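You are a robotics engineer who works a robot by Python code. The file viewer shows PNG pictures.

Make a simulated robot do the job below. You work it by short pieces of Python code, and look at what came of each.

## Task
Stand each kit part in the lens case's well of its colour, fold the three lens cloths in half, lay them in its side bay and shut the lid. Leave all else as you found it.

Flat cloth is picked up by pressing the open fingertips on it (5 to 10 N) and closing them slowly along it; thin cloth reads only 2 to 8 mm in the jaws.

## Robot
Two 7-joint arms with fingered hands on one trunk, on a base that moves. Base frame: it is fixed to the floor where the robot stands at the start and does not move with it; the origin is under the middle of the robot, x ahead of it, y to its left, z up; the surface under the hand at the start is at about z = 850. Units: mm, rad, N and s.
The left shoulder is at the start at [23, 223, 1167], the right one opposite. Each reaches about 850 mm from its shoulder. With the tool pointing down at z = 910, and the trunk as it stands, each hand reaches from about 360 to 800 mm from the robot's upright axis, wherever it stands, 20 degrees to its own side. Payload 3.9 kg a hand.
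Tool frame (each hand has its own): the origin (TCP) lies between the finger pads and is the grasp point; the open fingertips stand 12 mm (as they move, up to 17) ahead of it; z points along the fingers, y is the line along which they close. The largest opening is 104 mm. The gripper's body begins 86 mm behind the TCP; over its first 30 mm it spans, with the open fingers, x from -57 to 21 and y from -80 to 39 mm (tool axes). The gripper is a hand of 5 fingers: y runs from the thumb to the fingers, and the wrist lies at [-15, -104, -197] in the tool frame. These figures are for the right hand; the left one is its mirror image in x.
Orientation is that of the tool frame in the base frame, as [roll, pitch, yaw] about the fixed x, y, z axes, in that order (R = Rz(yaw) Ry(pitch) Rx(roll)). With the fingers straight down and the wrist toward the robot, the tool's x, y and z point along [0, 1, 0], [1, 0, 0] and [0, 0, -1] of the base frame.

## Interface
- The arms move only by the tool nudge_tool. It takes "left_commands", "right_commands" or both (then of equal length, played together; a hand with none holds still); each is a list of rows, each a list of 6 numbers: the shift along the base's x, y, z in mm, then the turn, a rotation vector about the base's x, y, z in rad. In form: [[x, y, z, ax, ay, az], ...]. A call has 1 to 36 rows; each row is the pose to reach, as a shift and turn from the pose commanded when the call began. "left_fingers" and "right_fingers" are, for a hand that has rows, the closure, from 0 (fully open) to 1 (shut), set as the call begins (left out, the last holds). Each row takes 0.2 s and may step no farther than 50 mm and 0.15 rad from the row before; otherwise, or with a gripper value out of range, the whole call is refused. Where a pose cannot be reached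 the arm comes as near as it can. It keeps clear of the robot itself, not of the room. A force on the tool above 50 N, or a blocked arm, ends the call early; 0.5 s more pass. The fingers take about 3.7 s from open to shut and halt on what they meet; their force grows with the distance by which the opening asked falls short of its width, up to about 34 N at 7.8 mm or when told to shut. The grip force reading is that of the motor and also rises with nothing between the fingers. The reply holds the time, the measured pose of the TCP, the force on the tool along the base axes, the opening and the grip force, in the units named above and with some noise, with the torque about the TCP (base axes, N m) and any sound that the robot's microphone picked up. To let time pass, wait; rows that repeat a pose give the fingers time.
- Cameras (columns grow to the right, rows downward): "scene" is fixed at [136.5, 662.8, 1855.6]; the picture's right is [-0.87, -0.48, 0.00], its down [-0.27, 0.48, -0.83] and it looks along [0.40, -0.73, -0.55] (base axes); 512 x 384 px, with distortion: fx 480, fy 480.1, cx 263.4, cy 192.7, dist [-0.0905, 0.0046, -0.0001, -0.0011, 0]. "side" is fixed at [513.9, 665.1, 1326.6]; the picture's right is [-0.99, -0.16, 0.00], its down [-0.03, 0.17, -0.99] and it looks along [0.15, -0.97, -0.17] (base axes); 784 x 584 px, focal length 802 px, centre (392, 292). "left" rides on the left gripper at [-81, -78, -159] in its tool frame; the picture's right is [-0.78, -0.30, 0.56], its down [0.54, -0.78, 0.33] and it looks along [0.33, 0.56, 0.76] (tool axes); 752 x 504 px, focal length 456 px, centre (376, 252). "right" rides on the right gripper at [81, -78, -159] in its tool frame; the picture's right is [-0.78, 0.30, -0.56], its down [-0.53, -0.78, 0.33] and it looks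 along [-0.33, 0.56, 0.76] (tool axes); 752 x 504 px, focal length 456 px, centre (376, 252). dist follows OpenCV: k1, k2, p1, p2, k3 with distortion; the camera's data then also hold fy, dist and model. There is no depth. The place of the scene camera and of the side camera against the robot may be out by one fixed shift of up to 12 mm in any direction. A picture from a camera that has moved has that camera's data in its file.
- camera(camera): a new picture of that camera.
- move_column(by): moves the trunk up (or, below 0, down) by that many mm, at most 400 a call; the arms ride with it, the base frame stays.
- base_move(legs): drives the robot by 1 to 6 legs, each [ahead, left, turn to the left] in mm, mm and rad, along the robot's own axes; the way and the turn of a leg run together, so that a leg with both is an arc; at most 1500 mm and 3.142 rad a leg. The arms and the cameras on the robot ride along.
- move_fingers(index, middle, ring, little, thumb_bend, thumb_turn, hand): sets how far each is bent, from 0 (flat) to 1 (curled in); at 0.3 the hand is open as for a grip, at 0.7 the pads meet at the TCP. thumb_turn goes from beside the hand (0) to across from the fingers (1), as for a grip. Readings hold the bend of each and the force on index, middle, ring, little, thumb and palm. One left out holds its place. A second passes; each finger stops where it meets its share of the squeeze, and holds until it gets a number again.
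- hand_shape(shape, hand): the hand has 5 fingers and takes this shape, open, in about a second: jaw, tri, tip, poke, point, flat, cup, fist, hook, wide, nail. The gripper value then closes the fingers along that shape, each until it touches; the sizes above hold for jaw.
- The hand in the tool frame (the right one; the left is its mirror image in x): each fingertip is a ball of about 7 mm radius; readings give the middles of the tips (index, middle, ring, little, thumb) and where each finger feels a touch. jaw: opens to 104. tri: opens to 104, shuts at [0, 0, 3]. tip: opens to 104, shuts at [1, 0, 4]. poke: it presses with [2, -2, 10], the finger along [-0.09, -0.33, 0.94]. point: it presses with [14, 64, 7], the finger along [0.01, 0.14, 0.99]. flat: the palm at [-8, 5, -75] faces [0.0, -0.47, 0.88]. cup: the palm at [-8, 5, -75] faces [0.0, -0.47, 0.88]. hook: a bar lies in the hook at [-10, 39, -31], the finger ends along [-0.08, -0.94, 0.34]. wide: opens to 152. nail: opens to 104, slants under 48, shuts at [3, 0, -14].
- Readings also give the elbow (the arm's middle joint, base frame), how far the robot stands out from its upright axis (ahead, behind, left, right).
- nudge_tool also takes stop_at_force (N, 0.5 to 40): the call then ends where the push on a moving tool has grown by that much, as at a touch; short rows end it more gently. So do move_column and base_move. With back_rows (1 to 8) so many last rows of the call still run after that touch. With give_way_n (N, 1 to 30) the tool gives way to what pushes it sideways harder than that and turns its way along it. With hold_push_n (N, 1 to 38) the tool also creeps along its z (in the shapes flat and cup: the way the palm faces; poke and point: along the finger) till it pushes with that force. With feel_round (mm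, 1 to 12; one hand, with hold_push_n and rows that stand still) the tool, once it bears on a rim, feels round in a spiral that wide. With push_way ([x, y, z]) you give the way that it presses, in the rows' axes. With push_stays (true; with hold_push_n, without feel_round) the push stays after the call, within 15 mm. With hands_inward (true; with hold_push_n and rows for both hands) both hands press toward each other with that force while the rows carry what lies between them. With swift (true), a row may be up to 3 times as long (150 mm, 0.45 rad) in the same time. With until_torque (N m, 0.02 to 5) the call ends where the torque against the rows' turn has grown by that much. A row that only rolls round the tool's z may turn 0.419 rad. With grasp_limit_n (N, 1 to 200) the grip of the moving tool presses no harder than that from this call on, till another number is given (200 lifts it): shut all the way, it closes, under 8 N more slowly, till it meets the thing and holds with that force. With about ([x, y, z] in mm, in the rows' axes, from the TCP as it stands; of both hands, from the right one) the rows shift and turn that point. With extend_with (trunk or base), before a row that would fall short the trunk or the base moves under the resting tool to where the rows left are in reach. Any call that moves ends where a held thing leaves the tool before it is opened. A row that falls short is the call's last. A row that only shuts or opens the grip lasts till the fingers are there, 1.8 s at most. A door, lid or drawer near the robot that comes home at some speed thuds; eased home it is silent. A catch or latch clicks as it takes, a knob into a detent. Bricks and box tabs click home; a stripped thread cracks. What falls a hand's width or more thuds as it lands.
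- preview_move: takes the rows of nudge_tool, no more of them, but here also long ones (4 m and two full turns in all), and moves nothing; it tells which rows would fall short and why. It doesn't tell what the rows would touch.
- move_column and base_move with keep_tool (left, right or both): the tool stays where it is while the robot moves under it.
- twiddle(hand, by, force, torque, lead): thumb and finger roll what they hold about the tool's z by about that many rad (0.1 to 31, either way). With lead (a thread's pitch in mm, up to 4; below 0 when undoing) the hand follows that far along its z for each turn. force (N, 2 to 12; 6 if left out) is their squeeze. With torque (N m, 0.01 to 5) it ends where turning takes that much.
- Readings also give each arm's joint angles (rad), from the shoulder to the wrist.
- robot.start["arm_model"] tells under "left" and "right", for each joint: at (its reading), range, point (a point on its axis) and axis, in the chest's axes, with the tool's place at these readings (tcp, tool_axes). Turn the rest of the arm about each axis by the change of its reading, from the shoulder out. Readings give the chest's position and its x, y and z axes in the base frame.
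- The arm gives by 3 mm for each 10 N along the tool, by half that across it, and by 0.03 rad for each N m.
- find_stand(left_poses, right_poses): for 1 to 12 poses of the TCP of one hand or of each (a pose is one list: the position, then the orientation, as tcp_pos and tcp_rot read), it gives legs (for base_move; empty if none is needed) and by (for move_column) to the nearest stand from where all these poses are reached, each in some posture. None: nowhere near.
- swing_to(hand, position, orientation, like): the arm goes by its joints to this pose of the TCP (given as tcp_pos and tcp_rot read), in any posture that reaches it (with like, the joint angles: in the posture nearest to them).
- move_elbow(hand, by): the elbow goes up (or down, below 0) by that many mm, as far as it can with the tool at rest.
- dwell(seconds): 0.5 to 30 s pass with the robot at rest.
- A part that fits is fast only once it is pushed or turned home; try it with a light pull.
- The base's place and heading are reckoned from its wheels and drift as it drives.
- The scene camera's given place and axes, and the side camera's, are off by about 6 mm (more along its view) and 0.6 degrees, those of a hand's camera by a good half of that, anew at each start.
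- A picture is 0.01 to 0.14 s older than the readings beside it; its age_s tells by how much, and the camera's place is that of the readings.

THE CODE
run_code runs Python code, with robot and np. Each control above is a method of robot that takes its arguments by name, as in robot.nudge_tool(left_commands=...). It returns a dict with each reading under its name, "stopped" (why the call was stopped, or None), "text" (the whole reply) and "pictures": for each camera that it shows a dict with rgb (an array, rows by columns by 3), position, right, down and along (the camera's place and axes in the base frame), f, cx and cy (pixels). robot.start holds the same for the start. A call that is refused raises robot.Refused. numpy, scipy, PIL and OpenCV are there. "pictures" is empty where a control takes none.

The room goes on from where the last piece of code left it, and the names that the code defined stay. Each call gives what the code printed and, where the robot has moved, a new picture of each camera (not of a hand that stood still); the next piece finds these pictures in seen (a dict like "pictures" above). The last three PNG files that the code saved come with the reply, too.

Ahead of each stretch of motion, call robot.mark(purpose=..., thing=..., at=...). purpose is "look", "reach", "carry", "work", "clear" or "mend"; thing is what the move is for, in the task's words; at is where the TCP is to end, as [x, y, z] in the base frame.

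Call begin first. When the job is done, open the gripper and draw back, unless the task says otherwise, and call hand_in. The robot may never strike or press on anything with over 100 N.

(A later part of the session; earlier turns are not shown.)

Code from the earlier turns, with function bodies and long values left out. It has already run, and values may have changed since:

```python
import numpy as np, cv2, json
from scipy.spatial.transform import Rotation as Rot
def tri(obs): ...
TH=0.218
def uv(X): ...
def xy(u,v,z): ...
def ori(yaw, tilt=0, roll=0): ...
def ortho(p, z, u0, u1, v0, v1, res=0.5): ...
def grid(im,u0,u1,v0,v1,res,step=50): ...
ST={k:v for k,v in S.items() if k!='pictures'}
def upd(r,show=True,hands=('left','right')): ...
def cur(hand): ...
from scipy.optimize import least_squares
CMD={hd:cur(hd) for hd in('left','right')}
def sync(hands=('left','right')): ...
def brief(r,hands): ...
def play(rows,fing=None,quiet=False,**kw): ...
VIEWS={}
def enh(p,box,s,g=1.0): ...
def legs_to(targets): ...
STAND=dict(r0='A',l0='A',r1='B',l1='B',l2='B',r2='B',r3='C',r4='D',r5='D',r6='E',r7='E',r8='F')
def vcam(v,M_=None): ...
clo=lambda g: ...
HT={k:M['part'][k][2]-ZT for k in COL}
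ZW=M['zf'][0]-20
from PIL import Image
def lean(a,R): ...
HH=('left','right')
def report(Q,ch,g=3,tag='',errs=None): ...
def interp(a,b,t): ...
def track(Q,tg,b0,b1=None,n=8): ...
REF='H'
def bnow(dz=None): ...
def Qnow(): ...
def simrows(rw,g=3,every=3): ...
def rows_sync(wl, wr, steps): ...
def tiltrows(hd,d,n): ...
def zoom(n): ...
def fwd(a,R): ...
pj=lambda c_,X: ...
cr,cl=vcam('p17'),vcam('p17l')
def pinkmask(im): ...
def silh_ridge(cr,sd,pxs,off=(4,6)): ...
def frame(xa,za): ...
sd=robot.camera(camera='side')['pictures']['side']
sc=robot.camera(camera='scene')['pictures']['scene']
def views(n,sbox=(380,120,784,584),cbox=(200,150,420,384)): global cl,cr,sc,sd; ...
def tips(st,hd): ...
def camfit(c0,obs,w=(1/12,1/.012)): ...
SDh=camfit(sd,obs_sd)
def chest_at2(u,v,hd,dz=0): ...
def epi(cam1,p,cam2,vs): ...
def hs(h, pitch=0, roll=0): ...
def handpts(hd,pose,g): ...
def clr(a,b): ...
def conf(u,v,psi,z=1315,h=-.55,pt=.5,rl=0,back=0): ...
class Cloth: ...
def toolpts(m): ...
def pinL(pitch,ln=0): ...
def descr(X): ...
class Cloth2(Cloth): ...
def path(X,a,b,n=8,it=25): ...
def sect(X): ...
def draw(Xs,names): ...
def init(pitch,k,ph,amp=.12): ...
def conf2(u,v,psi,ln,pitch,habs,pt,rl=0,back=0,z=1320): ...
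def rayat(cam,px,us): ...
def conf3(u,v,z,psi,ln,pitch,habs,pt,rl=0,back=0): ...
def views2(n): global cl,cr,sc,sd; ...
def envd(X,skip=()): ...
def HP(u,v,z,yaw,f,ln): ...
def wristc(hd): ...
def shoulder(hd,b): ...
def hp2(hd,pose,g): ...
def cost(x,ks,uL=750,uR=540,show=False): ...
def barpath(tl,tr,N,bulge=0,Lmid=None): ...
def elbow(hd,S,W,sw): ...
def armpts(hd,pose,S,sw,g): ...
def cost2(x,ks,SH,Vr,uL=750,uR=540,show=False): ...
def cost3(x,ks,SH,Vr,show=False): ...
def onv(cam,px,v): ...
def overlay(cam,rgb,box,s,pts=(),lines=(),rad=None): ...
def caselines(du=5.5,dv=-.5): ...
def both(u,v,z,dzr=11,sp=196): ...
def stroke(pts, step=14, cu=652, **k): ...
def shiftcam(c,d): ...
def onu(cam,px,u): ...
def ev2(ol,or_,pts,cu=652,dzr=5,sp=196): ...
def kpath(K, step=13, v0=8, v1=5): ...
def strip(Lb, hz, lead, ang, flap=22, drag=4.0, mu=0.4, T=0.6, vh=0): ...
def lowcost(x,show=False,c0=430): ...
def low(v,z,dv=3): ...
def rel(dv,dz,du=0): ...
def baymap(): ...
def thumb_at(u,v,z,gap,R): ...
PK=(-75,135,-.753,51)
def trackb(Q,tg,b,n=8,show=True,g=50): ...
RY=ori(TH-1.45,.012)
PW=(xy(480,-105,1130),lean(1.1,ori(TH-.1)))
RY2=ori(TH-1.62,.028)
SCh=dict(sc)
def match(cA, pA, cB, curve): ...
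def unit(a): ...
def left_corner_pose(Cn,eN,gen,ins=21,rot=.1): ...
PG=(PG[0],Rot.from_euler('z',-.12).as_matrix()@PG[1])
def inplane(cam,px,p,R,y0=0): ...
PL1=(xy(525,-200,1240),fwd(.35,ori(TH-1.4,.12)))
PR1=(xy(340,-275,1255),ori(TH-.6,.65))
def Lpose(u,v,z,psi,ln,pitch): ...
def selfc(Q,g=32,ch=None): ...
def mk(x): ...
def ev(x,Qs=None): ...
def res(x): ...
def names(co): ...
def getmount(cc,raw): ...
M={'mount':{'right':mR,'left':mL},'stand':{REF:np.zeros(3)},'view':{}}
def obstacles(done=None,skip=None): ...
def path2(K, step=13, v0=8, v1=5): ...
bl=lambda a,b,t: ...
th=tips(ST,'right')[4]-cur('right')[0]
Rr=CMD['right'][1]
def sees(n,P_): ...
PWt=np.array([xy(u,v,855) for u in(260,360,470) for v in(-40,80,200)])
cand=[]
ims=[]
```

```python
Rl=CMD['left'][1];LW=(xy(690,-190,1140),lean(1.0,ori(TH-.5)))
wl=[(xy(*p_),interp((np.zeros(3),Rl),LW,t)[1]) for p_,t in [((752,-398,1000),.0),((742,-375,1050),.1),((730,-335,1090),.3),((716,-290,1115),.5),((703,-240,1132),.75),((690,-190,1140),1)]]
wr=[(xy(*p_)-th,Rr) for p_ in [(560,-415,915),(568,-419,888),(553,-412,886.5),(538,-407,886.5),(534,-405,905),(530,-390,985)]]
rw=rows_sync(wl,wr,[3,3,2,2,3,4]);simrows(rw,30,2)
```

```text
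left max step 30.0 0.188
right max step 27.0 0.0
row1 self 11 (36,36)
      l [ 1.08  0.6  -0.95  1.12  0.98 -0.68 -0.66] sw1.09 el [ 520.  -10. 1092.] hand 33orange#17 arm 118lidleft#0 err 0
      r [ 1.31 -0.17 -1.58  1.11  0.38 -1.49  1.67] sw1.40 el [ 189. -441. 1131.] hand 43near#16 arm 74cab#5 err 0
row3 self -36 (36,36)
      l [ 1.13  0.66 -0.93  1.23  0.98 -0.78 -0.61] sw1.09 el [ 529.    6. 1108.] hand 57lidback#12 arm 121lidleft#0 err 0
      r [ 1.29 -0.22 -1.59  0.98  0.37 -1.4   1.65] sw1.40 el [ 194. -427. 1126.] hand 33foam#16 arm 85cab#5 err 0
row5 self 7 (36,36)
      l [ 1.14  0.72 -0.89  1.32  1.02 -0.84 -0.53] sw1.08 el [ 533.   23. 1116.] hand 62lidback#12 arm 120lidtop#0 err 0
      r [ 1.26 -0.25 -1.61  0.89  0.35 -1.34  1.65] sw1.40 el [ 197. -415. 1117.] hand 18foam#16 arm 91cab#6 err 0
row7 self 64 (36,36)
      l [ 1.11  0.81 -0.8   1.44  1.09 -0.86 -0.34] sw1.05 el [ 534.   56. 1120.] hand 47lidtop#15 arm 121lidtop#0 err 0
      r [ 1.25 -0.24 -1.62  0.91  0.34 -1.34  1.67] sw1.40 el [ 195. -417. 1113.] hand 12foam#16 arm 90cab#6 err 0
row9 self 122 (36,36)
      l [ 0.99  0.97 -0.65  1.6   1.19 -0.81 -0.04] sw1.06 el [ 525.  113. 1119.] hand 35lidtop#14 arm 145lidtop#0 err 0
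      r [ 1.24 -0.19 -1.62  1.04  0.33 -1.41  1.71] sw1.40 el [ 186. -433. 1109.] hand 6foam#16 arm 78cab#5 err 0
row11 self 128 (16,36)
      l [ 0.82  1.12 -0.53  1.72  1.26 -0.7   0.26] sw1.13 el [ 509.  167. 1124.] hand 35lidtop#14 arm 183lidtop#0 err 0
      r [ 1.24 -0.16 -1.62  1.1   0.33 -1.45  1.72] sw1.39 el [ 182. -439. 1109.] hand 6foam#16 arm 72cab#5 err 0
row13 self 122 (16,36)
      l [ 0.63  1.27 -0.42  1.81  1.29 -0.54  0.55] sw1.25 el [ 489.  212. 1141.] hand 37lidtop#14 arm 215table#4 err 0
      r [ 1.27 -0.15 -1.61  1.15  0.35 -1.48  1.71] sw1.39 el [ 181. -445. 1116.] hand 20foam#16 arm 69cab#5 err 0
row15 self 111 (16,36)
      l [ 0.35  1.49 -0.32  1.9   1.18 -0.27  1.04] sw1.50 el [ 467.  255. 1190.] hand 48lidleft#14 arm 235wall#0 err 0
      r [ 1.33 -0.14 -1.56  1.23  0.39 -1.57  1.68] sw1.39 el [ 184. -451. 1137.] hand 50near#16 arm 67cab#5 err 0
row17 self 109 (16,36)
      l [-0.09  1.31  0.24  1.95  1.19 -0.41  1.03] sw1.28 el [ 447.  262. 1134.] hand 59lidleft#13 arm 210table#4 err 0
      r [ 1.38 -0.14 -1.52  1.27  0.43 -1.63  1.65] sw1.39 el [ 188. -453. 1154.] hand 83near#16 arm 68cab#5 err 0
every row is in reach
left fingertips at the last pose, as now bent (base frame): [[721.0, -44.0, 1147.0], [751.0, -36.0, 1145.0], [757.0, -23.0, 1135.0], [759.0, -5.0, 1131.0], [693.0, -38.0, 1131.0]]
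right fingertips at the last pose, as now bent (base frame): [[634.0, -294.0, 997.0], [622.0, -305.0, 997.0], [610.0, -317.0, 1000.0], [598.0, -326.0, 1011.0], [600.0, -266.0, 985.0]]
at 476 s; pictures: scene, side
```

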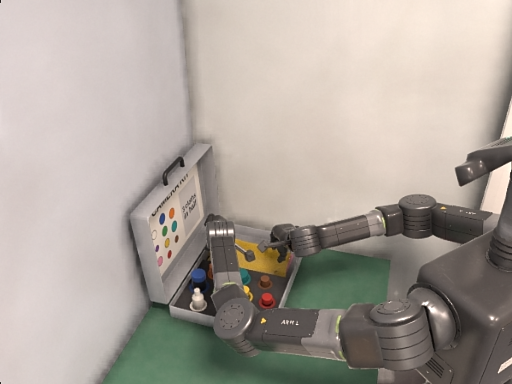

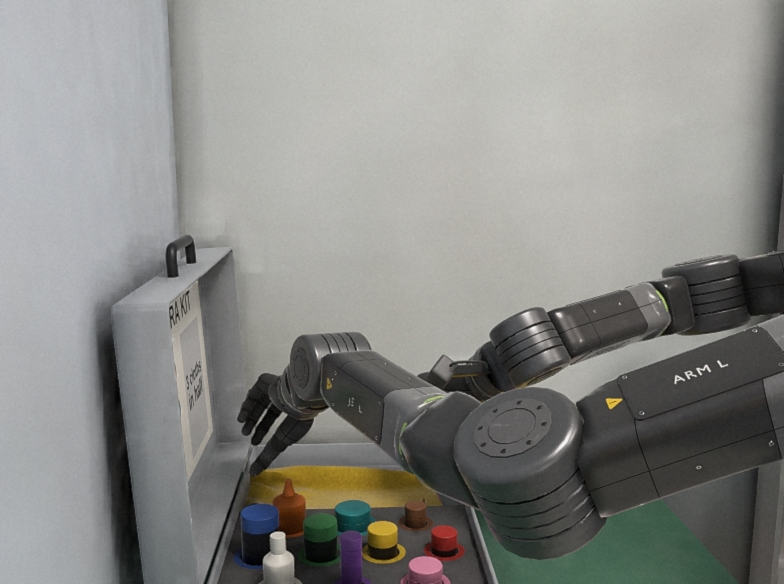

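```python
bB=bnow();bP=(-75,135,-.753,bB[3]);Qb=Qnow()
def carry_pose(pose,b0,b1):
    Rz=Rot.from_euler('z',b1[2]-b0[2]).as_matrix();return (xy(b1[0],b1[1],0)+Rz@(pose[0]-xy(b0[0],b0[1],0)),Rz@pose[1])
chP=chest_at2(*bP)
for Lw in [(xy(600,20,1130),lean(.7,fwd(.3,ori(TH-.9)))),(xy(560,170,1130),lean(.5,fwd(.3,ori(TH-.8)))),(xy(600,100,1150),lean(.5,fwd(.5,ori(TH-1.2))))]:
    Q1,E1=track(Qb,{'left':carry_pose(Lw,bP,bB),'right':(xy(530,-390,990),Rr)},bB);print('at B',uv(carry_pose(Lw,bP,bB)[0]).round());report(Q1,None,30,'B',E1)
    for tg_ in [(350,-20),(447,-15)]:
        Q2,E2=track(Q1,{'right':(xy(*tg_,1000),ori(TH-.2,.03))},bP);Q2,E2=track(Q2,{'right':(xy(*tg_,862),ori(TH-.05,.03))},bP);report(Q2,chP,66,str(tg_),E2)
```

```text
at B [ 726. -233. 1130.]
B self 74 (36,36)
      l [ 0.47  1.14 -0.2   1.85  0.91 -0.6   0.56] sw1.09 el [ 482.  199. 1099.] hand 26lidtop#13 arm 173table#4 err 0
      r [ 1.37 -0.16 -1.53  1.3   0.42 -1.68  1.69] sw1.39 el [ 191. -447. 1150.] hand 77near#16 arm 72cab#5 err 0
(350, -20) self 198 (36,36)
      l [ 0.47  1.14 -0.2   1.85  0.91 -0.6   0.56] sw1.09 el [ 351.  448. 1099.] hand 213wall#13 arm 257table#4 err 0
      r [ 1.19  0.01 -1.65  1.53  0.61 -1.07  1.02] sw1.36 el [  16. -232. 1091.] hand 145near#13 arm 163table#0 err 0
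(447, -15) self 146 (36,36)
      l [ 0.47  1.14 -0.2   1.85  0.91 -0.6   0.56] sw1.09 el [ 351.  448. 1099.] hand 213wall#13 arm 257table#4 err 0
      r [ 1.2  -0.27 -1.57  0.98  0.76 -0.9   0.74] sw1.30 el [  66. -156. 1100.] hand 107near#13 arm 163table#0 err 0
at B [ 687.  -82. 1130.]
B self 180 (0,36)
      l [ 0.77  1.95 -0.9   2.08  1.02 -0.19  0.94] sw1.85 el [ 389.  308. 1302.] hand 115lidleft#4 arm 284wall#0 err 0
      r [ 1.37 -0.16 -1.53  1.3   0.42 -1.68  1.69] sw1.39 el [ 191. -447. 1150.] hand 77near#16 arm 72cab#5 err 0
(350, -20) self 236 (36,36)
      l [ 0.77  1.95 -0.9   2.08  1.02 -0.19  0.94] sw1.85 el [ 257.  557. 1302.] hand 252wall#13 arm 332table#8 err 0
      r [ 1.19  0.01 -1.65  1.53  0.61 -1.07  1.02] sw1.36 el [  16. -232. 1091.] hand 145near#13 arm 163table#0 err 0
(447, -15) self 183 (16,36)
      l [ 0.77  1.95 -0.9   2.08  1.02 -0.19  0.94] sw1.85 el [ 257.  557. 1302.] hand 252wall#13 arm 332table#8 err 0
      r [ 1.2  -0.27 -1.57  0.98  0.76 -0.9   0.74] sw1.30 el [  66. -156. 1100.] hand 107near#13 arm 163table#0 err 0
at B [ 726. -153. 1150.]
B self 133 (36,36)
      l [ 0.7   1.63 -0.64  1.91  1.22 -0.31  0.19] sw1.58 el [ 452.  272. 1233.] hand 42lidtop#8 arm 239wall#0 err 0
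      r [ 1.37 -0.16 -1.53  1.3   0.42 -1.68  1.69] sw1.39 el [ 191. -447. 1150.] hand 77near#16 arm 72cab#5 err 0
(350, -20) self 208 (36,36)
      l [ 0.7   1.63 -0.64  1.91  1.22 -0.31  0.19] sw1.58 el [ 319.  522. 1233.] hand 225wall#12 arm 332table#8 err 0
      r [ 1.19  0.01 -1.65  1.53  0.61 -1.07  1.02] sw1.36 el [  16. -232. 1091.] hand 145near#13 arm 163table#0 err 0
(447, -15) self 163 (36,36)
      l [ 0.7   1.63 -0.64  1.91  1.22 -0.31  0.19] sw1.58 el [ 319.  522. 1233.] hand 225wall#12 arm 332table#8 err 0
      r [ 1.2  -0.27 -1.57  0.98  0.76 -0.9   0.74] sw1.30 el [  66. -156. 1100.] hand 107near#13 arm 163table#0 err 0
at 476 s; pictures: none, as the robot has not moved
```

```python
wl=[HP(*k) for k in [(748,-395,985,-.18,.47,.25),(734,-358,1040,-.15,.37,.36),(720,-330,1072,0,.32,.48),(708,-308,1098,.2,.27,.6),(695,-287,1120,.5,.22,.72),(686,-272,1130,.87,.2,.8)]]
wr=[(xy(*p_)-th,Rr) for p_ in [(551,-412,912),(568,-419,888),(553,-412,886.5),(538,-407,886.5),(534,-405,905),(530,-390,985)]]
rw=rows_sync(wl,wr,[3,3,2,2,3,4]);simrows(rw,30,2)
```

```text
left max step 24.0 0.134
right max step 27.0 0.0
row1 self 13 (36,36)
      l [ 1.09  0.6  -0.95  1.09  1.06 -0.68 -0.74] sw1.09 el [ 520.  -11. 1092.] hand 30orange#17 arm 112lidleft#0 err 0
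      r [ 1.31 -0.17 -1.58  1.13  0.38 -1.5   1.67] sw1.40 el [ 187. -443. 1130.] hand 41near#16 arm 73cab#5 err 0
row3 self -10 (36,36)
      l [ 1.12  0.65 -0.89  1.12  1.26 -0.81 -0.86] sw1.06 el [ 528.    3. 1106.] hand 45orange#16 arm 98lidleft#0 err 0
      r [ 1.28 -0.19 -1.59  1.04  0.36 -1.43  1.67] sw1.40 el [ 190. -434. 1123.] hand 29foam#16 arm 79cab#5 err 0
row5 self 28 (36,36)
      l [ 1.11  0.74 -0.83  1.24  1.36 -0.86 -0.83] sw1.05 el [ 532.   34. 1113.] hand 58lidtop#35 arm 95lidleft#0 err 0
      r [ 1.26 -0.24 -1.61  0.9   0.35 -1.34  1.66] sw1.40 el [ 196. -417. 1117.] hand 17foam#16 arm 90cab#6 err 0
row7 self 70 (36,36)
      l [ 1.04  0.86 -0.74  1.39  1.45 -0.81 -0.73] sw1.06 el [ 530.   77. 1112.] hand 57lidtop#21 arm 109lidtop#0 err 0
      r [ 1.25 -0.24 -1.62  0.91  0.34 -1.34  1.67] sw1.40 el [ 195. -417. 1113.] hand 12foam#16 arm 90cab#6 err 0
row9 self 96 (36,36)
      l [ 0.91  0.99 -0.66  1.58  1.42 -0.66 -0.42] sw1.10 el [ 519.  125. 1110.] hand 55lidtop#14 arm 145lidtop#0 err 0
      r [ 1.24 -0.19 -1.62  1.04  0.33 -1.41  1.71] sw1.40 el [ 186. -433. 1109.] hand 6foam#16 arm 78cab#5 err 0
row11 self 114 (17,36)
      l [ 0.78  1.07 -0.56  1.72  1.26 -0.55 -0.03] sw1.13 el [ 508.  156. 1109.] hand 56lidtop#14 arm 176lidtop#0 err 0
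      r [ 1.24 -0.16 -1.62  1.1   0.33 -1.45  1.72] sw1.39 el [ 182. -439. 1109.] hand 6foam#16 arm 72cab#5 err 0
row13 self 103 (17,36)
      l [ 0.64  1.07 -0.4   1.83  1.01 -0.56  0.38] sw1.09 el [ 496.  169. 1094.] hand 58lidtop#14 arm 168table#4 err 0
      r [ 1.27 -0.15 -1.61  1.15  0.35 -1.48  1.71] sw1.39 el [ 181. -445. 1116.] hand 20foam#16 arm 69cab#5 err 0
row15 self 81 (18,36)
      l [ 0.51  0.99 -0.22  1.93  0.77 -0.71  0.74] sw0.96 el [ 484.  163. 1065.] hand 61lidtop#14 arm 139table#4 err 0
      r [ 1.33 -0.14 -1.56  1.23  0.39 -1.57  1.68] sw1.39 el [ 184. -452. 1137.] hand 50near#16 arm 67cab#5 err 0
row17 self 67 (36,36)
      l [ 0.48  0.93 -0.15  1.98  0.66 -0.82  0.9 ] sw0.89 el [ 478.  155. 1049.] hand 65lidtop#14 arm 123table#4 err 0
      r [ 1.38 -0.14 -1.52  1.27  0.43 -1.63  1.65] sw1.39 el [ 188. -453. 1154.] hand 83near#16 arm 68cab#5 err 0
every row is in reach
left fingertips at the last pose, as now bent (base frame): [[734.0, -126.0, 1137.0], [763.0, -118.0, 1144.0], [770.0, -103.0, 1139.0], [772.0, -84.0, 1141.0], [710.0, -116.0, 1117.0]]
right fingertips at the last pose, as now bent (base frame): [[634.0, -294.0, 997.0], [622.0, -305.0, 997.0], [610.0, -317.0, 1000.0], [598.0, -326.0, 1011.0], [600.0, -266.0, 985.0]]
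at 476 s; pictures: scene, side
```

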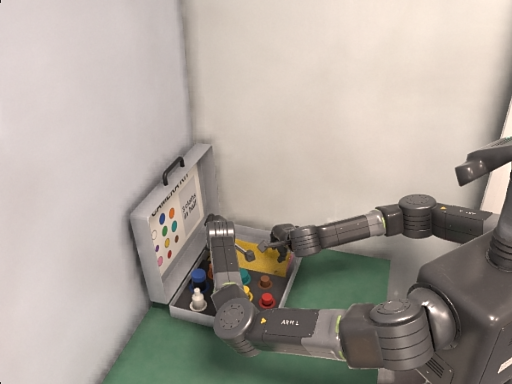

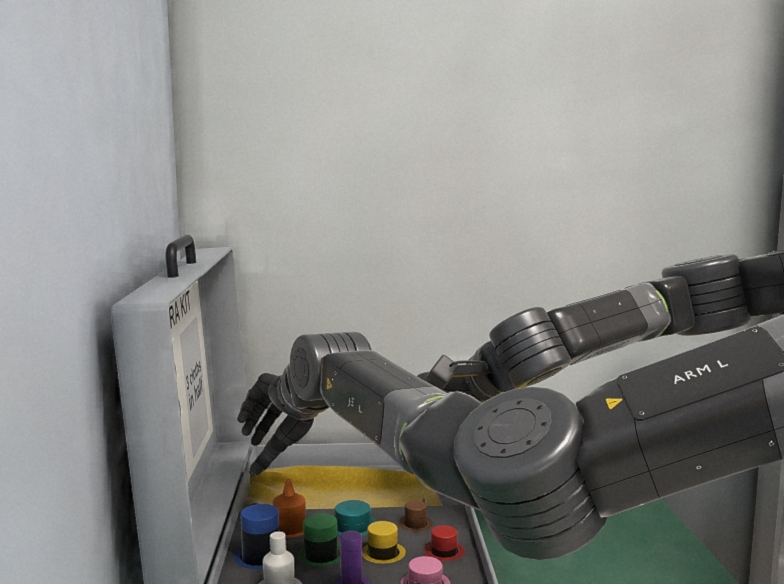

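```python
wl=[HP(*k) for k in [(750,-392,988,-.2,.42,.25),(730,-345,1052,-.12,.34,.4),(716,-322,1080,.05,.3,.52),(706,-305,1100,.25,.26,.62),(695,-287,1120,.52,.22,.72),(686,-272,1130,.87,.2,.8)]]
wr=[(xy(*p_)-th,Rr) for p_ in [(540,-410,926),(568,-419,889),(553,-412,886.5),(538,-407,886.5),(534,-405,905),(530,-395,960)]]
rw=rows_sync(wl,wr,[3,4,2,2,3,4])
cs=[]
for i in range(len(rw['left'])):
    P_={h:(CMD[h][0]+rw[h][i,:3],Rot.from_rotvec(rw[h][i,3:]).as_matrix()@CMD[h][1]) for h in HH};cs.append(round(clr(handpts('left',P_['left'],27),handpts('right',P_['right'],30))[0]))
print(cs)
pv=robot.preview_move(**{hd+'_commands':rw[hd].tolist() for hd in rw})['text'];print(pv[:60])
if min(cs)>=5 and 'every row is in reach' in pv:
    robot.mark(purpose='mend',thing='yellow lens cloth (dog-eared corner)',at=wr[3][0].tolist())
    play(rw,{'left':clo(42)})
    views2('y32')
    Image.fromarray(enh(cr,np.array([150,280,420,504]),4)).save('a.png')
    Image.fromarray(enh(sc,np.array([200,215,320,300]),8)).save('b.png')
```

```text
left max step 21.0 0.133
right max step 19.0 0.0
[15, 5, 10, 15, 28, 48, 69, 83, 92, 101, 109, 113, 108, 103, 96, 86, 78, 75]
every row is in reach
left fingertips at the last pose, as n
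[479.8] left uv[ 684.6 -271.8 1131.6] err[-1.4 -0.1  1.6] 0.004 F[-0.8, -0.3, -0.6] gap 39.6 gf 0.1 ff[0.0, 0.0, 0.0, 0.0, 0.0, 0.0] elbow[ 482.  170. 1074.] q[0.52, 1.028, -0.248, 1.984, 0.654, -0.768, 1.009]
[479.8] right uv[ 538.9 -412.7  969.5] err[-1.9  0.2  0.5] 0.002 F[0.1, 0.1, 0.1] gap 30.0 gf 0.1 ff[0.0, 0.1, 0.0, 0.1, 0.1, 0.1] elbow[ 181. -455. 1142.] q[1.351, -0.134, -1.55, 1.257, 0.407, -1.597, 1.677]
    left joints allow a turn about the tool's z of: [0.349, -2.269] | right joints allow a turn about the tool's z of: [0.524, -2.443] | stops so far: 4
at 480 s; pictures: scene, right, left, side, a.png, b.png
```

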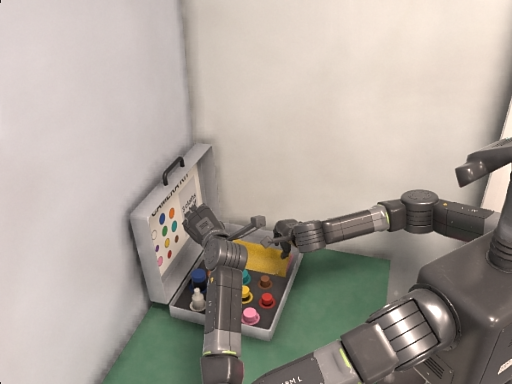

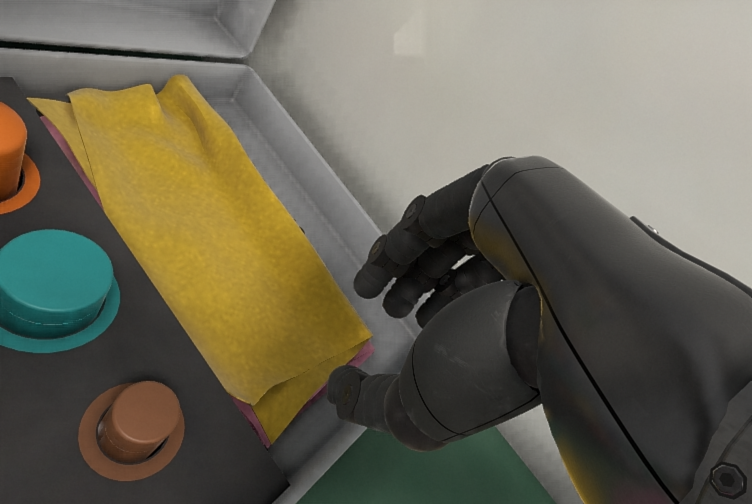

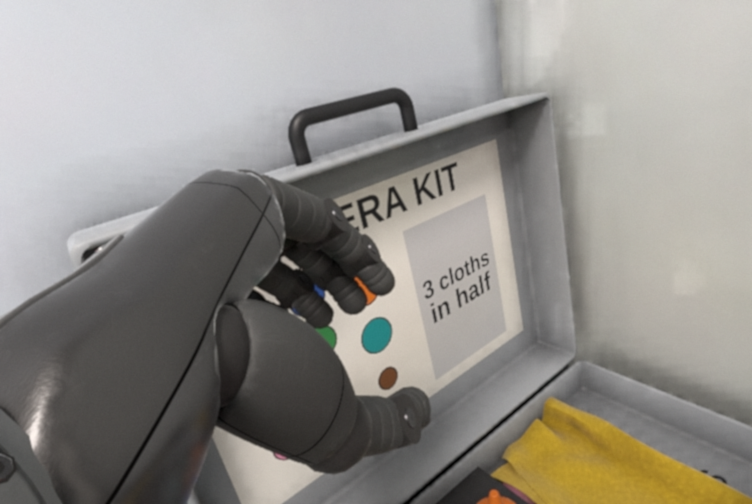

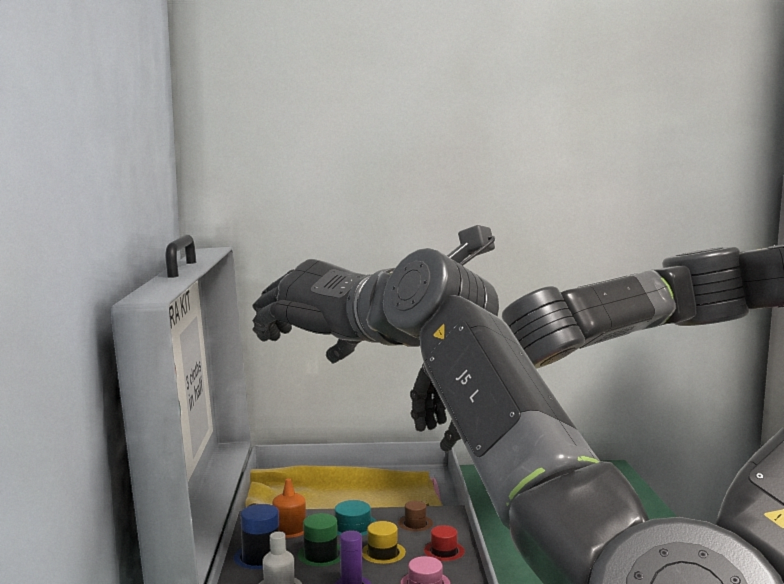

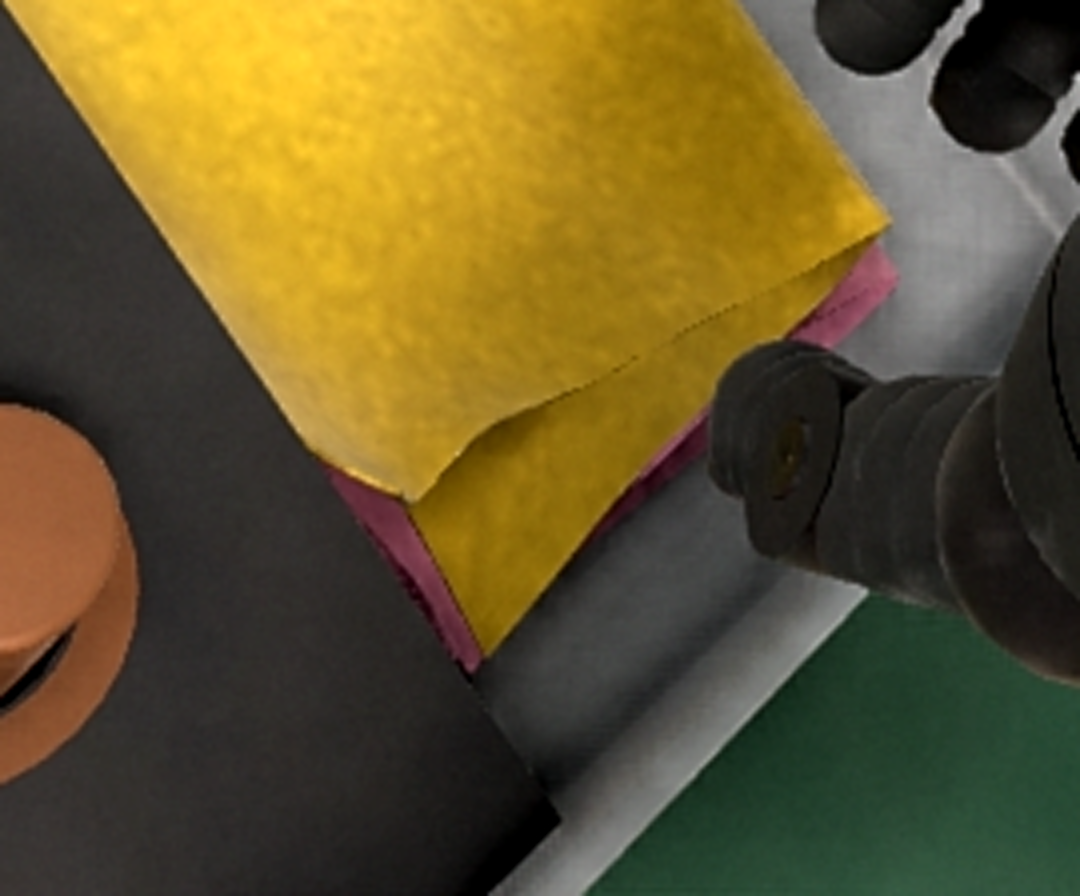

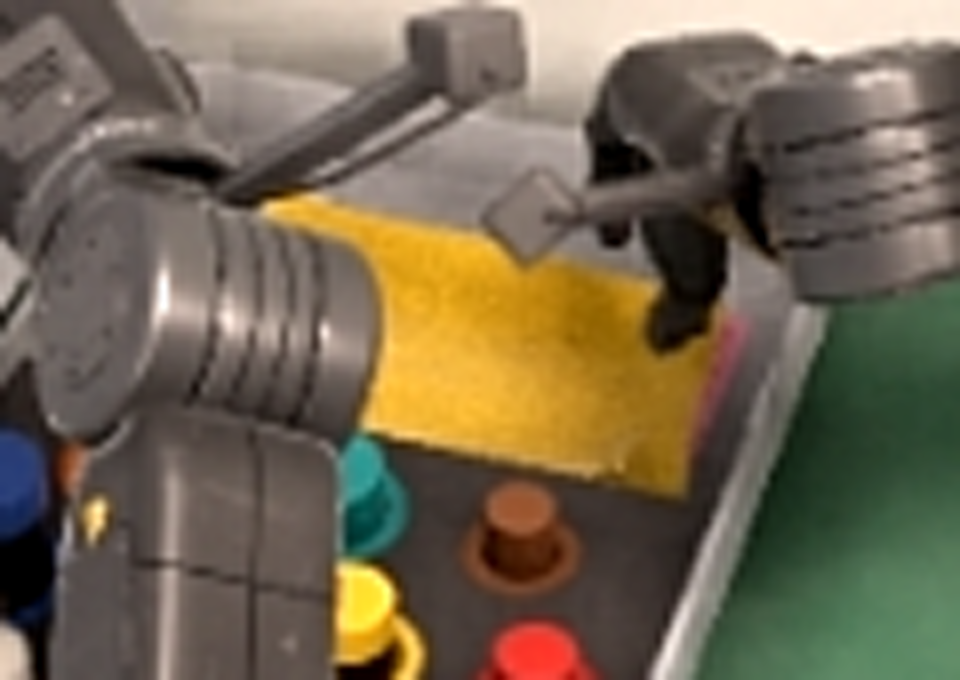

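```python
lg=legs_to([(-72,135,-.753)]);print(lg)
robot.mark(purpose='reach',thing='white lens cloth',at=xy(413,-164,970).tolist())
r_=upd(robot.base_move(legs=lg),False);sync();brief(r_,HH);print(r_['stopped'],bnow())
views2('v0')
Image.fromarray(np.hstack([overlay(SDh,sd['rgb'],np.array([380,280,700,560]),3,pts=list(tips(ST,'left'))+list(tips(ST,'right')))])).save('a.png')
```

```text
[[-260.8024209364556, 96.74696592399123, 0.0050000000000000044]]
[482.4] left uv[ 563.2  -22.7 1131.1] err[0. 0. 0.] 0.000 F[-0.5, -0.2, -0.4] gap 39.6 gf 0.1 ff[0.1, 0.0, 0.1, 0.0, 0.0, 0.0] elbow[ 359.  417. 1073.] q[0.52, 1.023, -0.248, 1.986, 0.642, -0.778, 1.016]
[482.4] right uv[ 418.4 -164.4  969.7] err[0. 0. 0.] 0.000 F[0.3, 0.1, 0.3] gap 30.0 gf 0.1 ff[0.0, 0.0, 0.0, 0.0, 0.0, 0.1] elbow[  60. -208. 1142.] q[1.351, -0.134, -1.548, 1.253, 0.407, -1.595, 1.676]
    stops so far: 4
None (np.float64(-69.20077797907953), np.float64(129.63476511758), -0.751, 49.59999999999991)
at 482 s; pictures: scene, right, left, side, a.png
```

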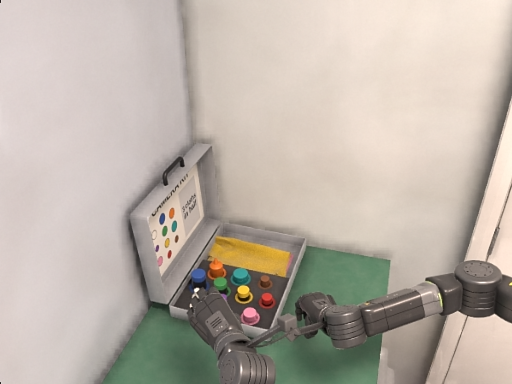

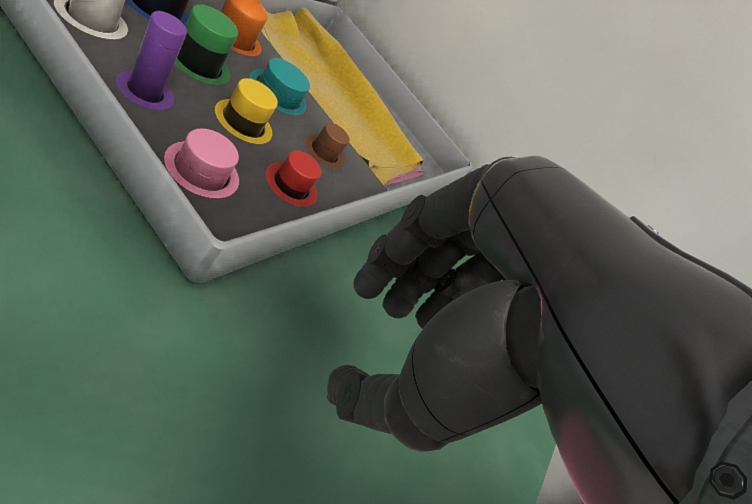

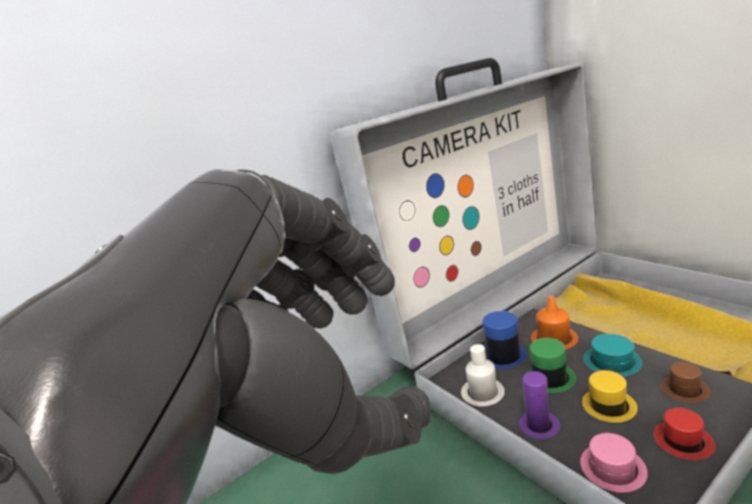

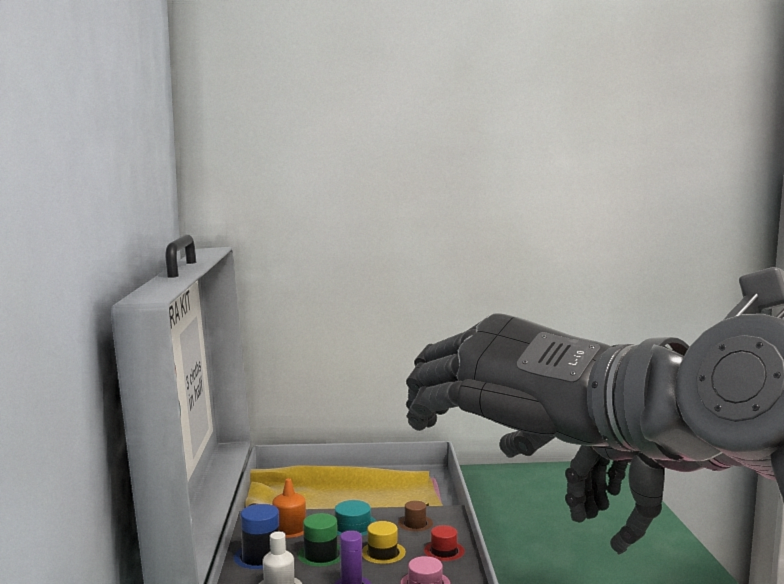

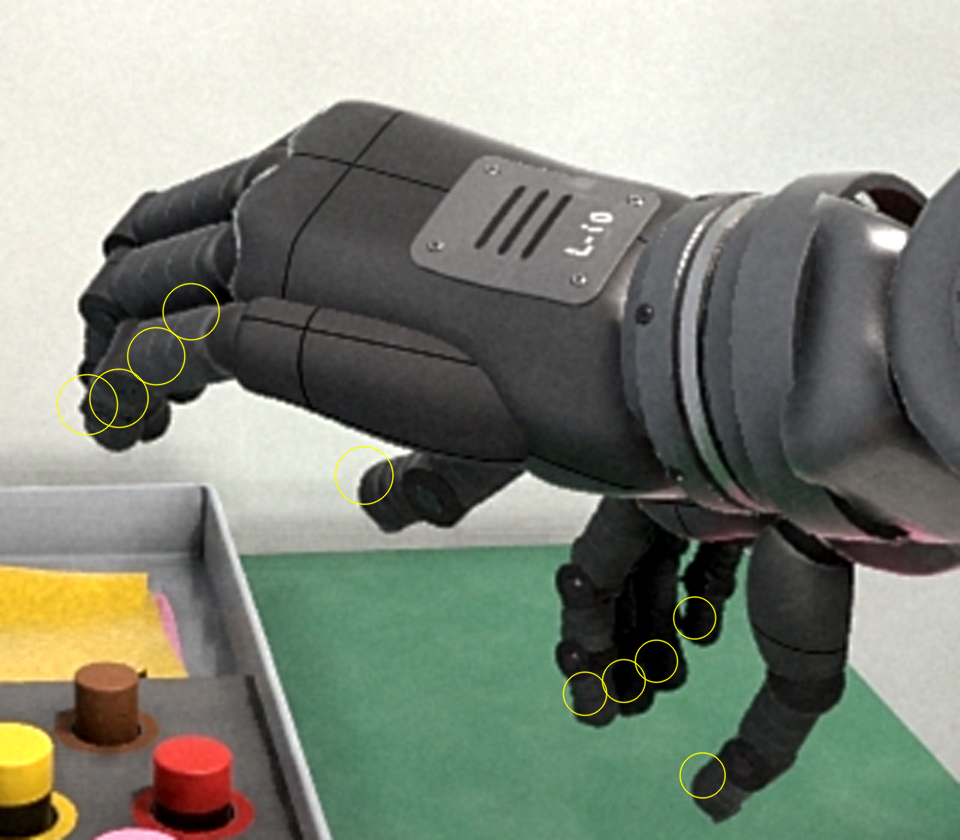

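```python
r_=robot.camera(camera='side');print([k for k in r_ if 'tcp' in k]);
if 'left_tcp_pos' in r_: upd(r_,False);print(uv(cur('left')[0]),uv(cur('right')[0]),bnow())
Image.fromarray(overlay(cr,cr['rgb'],np.array([0,0,500,320]),2.2,lines=caselines())).save('a.png')
Image.fromarray(overlay(cl,cl['rgb'],np.array([320,40,752,504]),2.2,lines=caselines())).save('b.png')
Image.fromarray(overlay(SCh,sc['rgb'],np.array([170,270,370,384]),6,pts=list(tips(ST,'left'))+list(tips(ST,'right')))).save('c.png')
```

```text
[]
at 482 s; pictures: a.png, b.png, c.png
```

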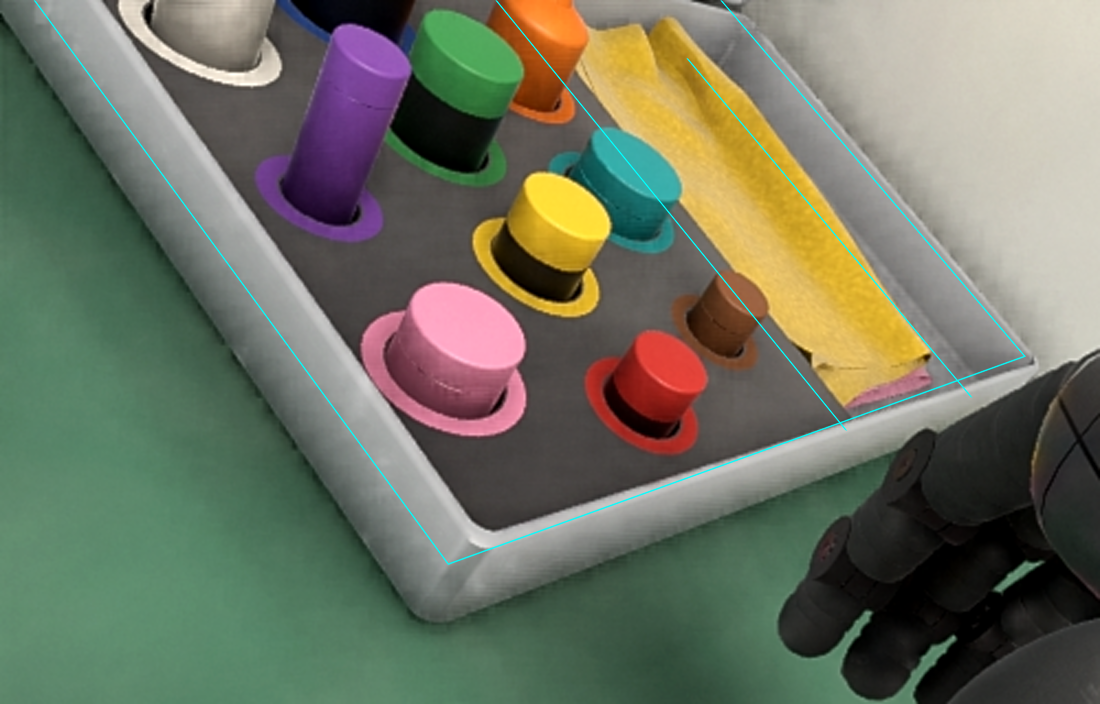

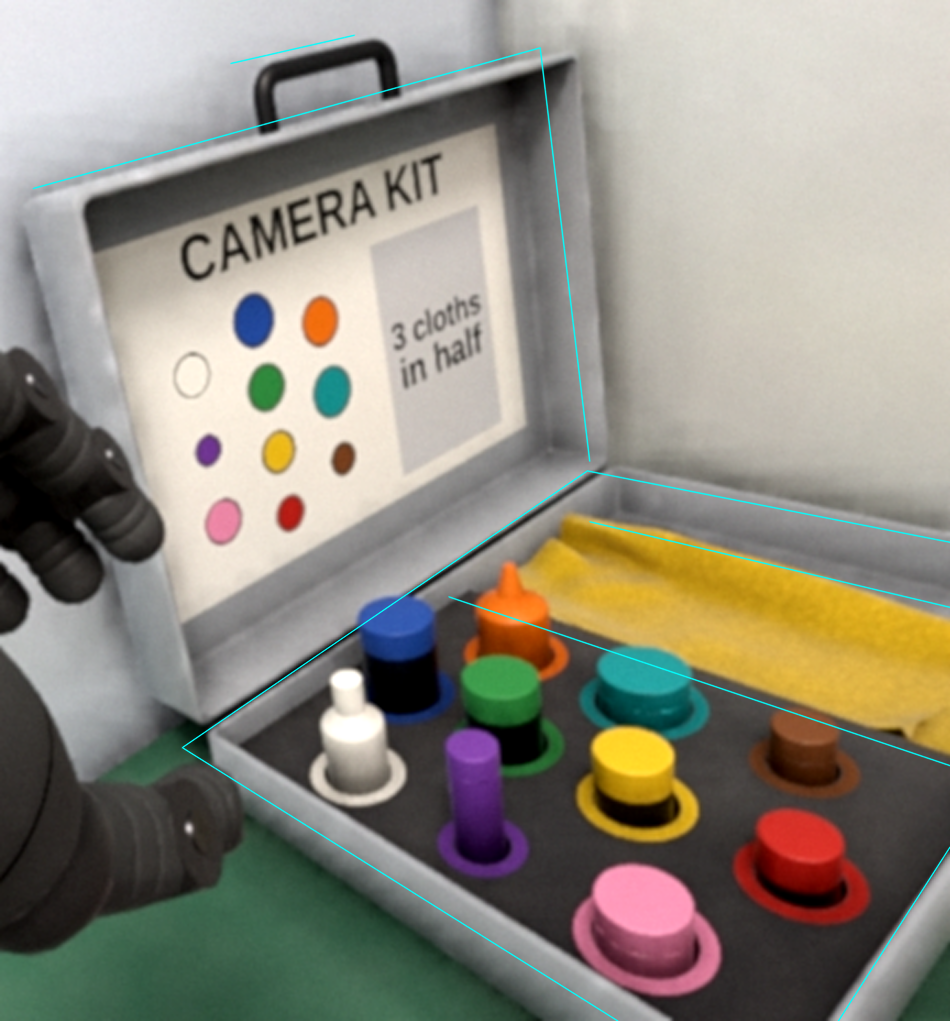

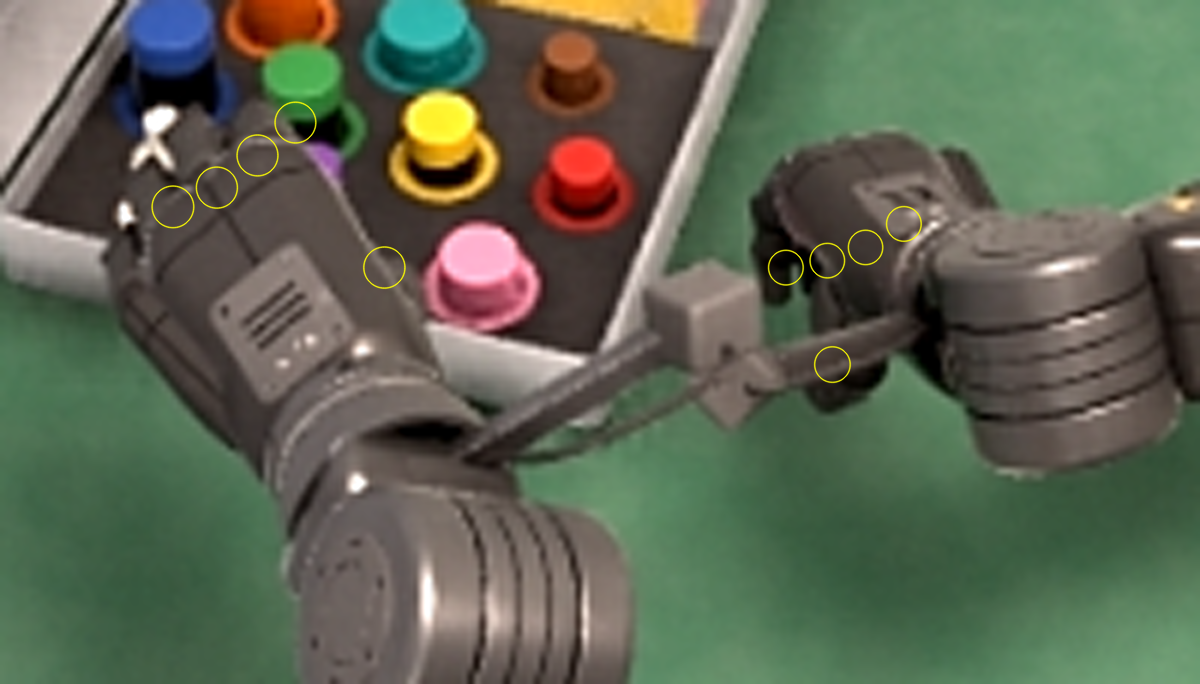

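```python
rpx=dict(pink=(465,330),red=(668,365),yellow=(565,210),brown=(738,295),teal=(634,170),purple=(368,55),green=(475,52))
lpx=dict(pink=(643,900),red=(800,837),yellow=(632,751),brown=(803,727),teal=(645,667),purple=(473,744),green=(501,675))
PT={}
for k in rpx:
    X_,e_=tri([(cr,*(np.array(rpx[k])/2.2-.3)),(cl,*(np.array(lpx[k])/2.2+[319.7,39.7]))]);PT[k]=X_;print(k,uv(X_).round(1),e_,round(ZW+HT[k]))
Image.fromarray(enh(sd,np.array([230,470,480,584]),4)).save('a.png');Image.fromarray(enh(sc,np.array([180,250,290,335]),9)).save('b.png')
```

```text
pink [ 574.  -224.1  903.3] [0.0, 0.0] 898
red [ 544.9 -285.8  907.7] [0.0, 0.0] 900
yellow [ 614.6 -293.4  909. ] [0.1, 0.1] 906
brown [ 570.4 -353.6  906.1] [0.5, 0.5] 901
teal [ 648.6 -369.   896.7] [1.2, 1.2] 899
purple [ 650.  -229.1  935.4] [0.6, 0.6] 933
green [ 684.2 -300.1  916.8] [0.2, 0.2] 917
at 482 s; pictures: a.png, b.png
```

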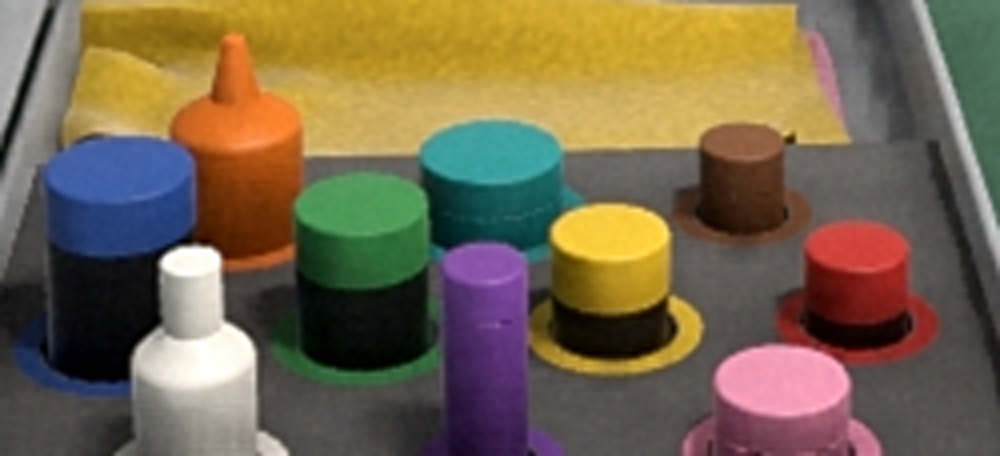

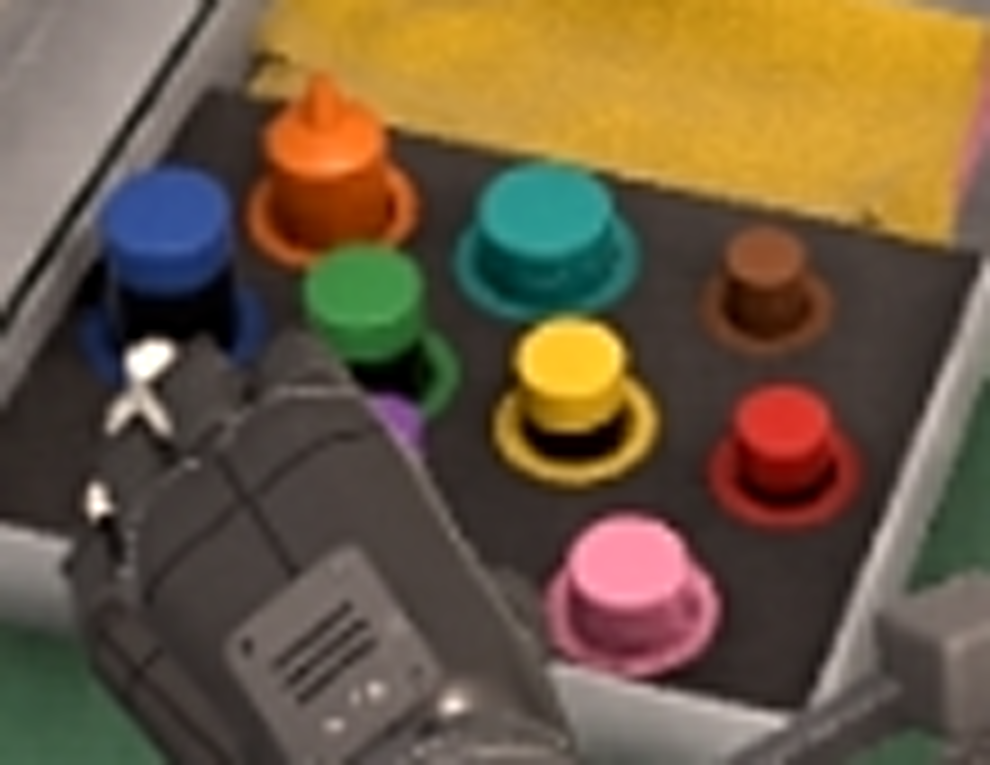

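```python
sp_=dict(pink=(782,378),red=(857,246),yellow=(611,232),brown=(742,143),teal=(491,152),purple=(485,263),green=(362,203))
cp_=dict(pink=(628,560),red=(783,420),yellow=(571,357),brown=(765,255),teal=(546,203),green=(364,285))
def movecam(c_,x):
    Rz=Rot.from_euler('z',x[2]).as_matrix();o=xy(600,-250,0);d_=dict(c_);d_['position']=o+Rz@(c_['position']-o)+xy(x[0],x[1],0)
    for k in('right','down','along'): d_[k]=Rz@c_[k]
    return d_
ks=list(rpx);tr_,tl_=tips(ST,'right'),tips(ST,'left')
tipobs=[(tr_[0],(380+597/3,280+704/3)),(tr_[3],(380+703/3,280+626/3)),(tr_[4],(380+713/3,280+792/3)),(tl_[4],(380+382/3,280+497/3))]
def fres(x):
    a_,b_=movecam(SDh,x),movecam(SCh,x);o=[]
    for i,k in enumerate(ks):
        X_=x[3+3*i:6+3*i]
        o+=[pj(a_,X_)[0]-(np.array(sp_[k])/4+[229.6,469.6]),(pj(cr,X_)[0]-(np.array(rpx[k])/2.2-.3))*.5,(pj(cl,X_)[0]-(np.array(lpx[k])/2.2+[319.7,39.7]))*.5]
        if k in cp_: o.append((pj(b_,X_)[0]-(np.array(cp_[k])/9+[179.5,249.5]))*1.5)
    for X_,q in tipobs: o.append((pj(a_,X_)[0]-np.array(q)+.3)*.7)
    return np.concatenate(o)
so=least_squares(fres,np.r_[0,0,0,np.concatenate([PT[k] for k in ks])],x_scale=[1,1,.005]+[1]*21);print(so.x[:3].round(3),np.abs(so.fun).max().round(1),np.sqrt((so.fun**2).mean()).round(2),so.fun[-8:].round(1))
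for i,k in enumerate(ks): print(k,uv(so.x[3+3*i:6+3*i]).round(1))
SD0,SC0=SDh,SCh;DRIFT=so.x[:3].copy();SDh,SCh=movecam(SD0,DRIFT),movecam(SC0,DRIFT)
Image.fromarray(overlay(SDh,sd['rgb'],np.array([380,280,700,560]),3,pts=list(tl_)+list(tr_))).save('a.png')
```

```text
[ -2.874 -12.86   -0.022] 1.8 0.63 [-1.8  0.6 -1.3  0.5 -0.7 -0.8  0.3 -1.1]
pink [ 575.5 -225.7  902.3]
red [ 547.1 -290.3  904.5]
yellow [ 614.9 -293.3  910. ]
brown [ 572.  -357.6  904.2]
teal [ 646.2 -364.7  900.9]
purple [ 650.3 -229.2  935.5]
green [ 682.8 -298.2  919. ]
at 482 s; pictures: a.png
```

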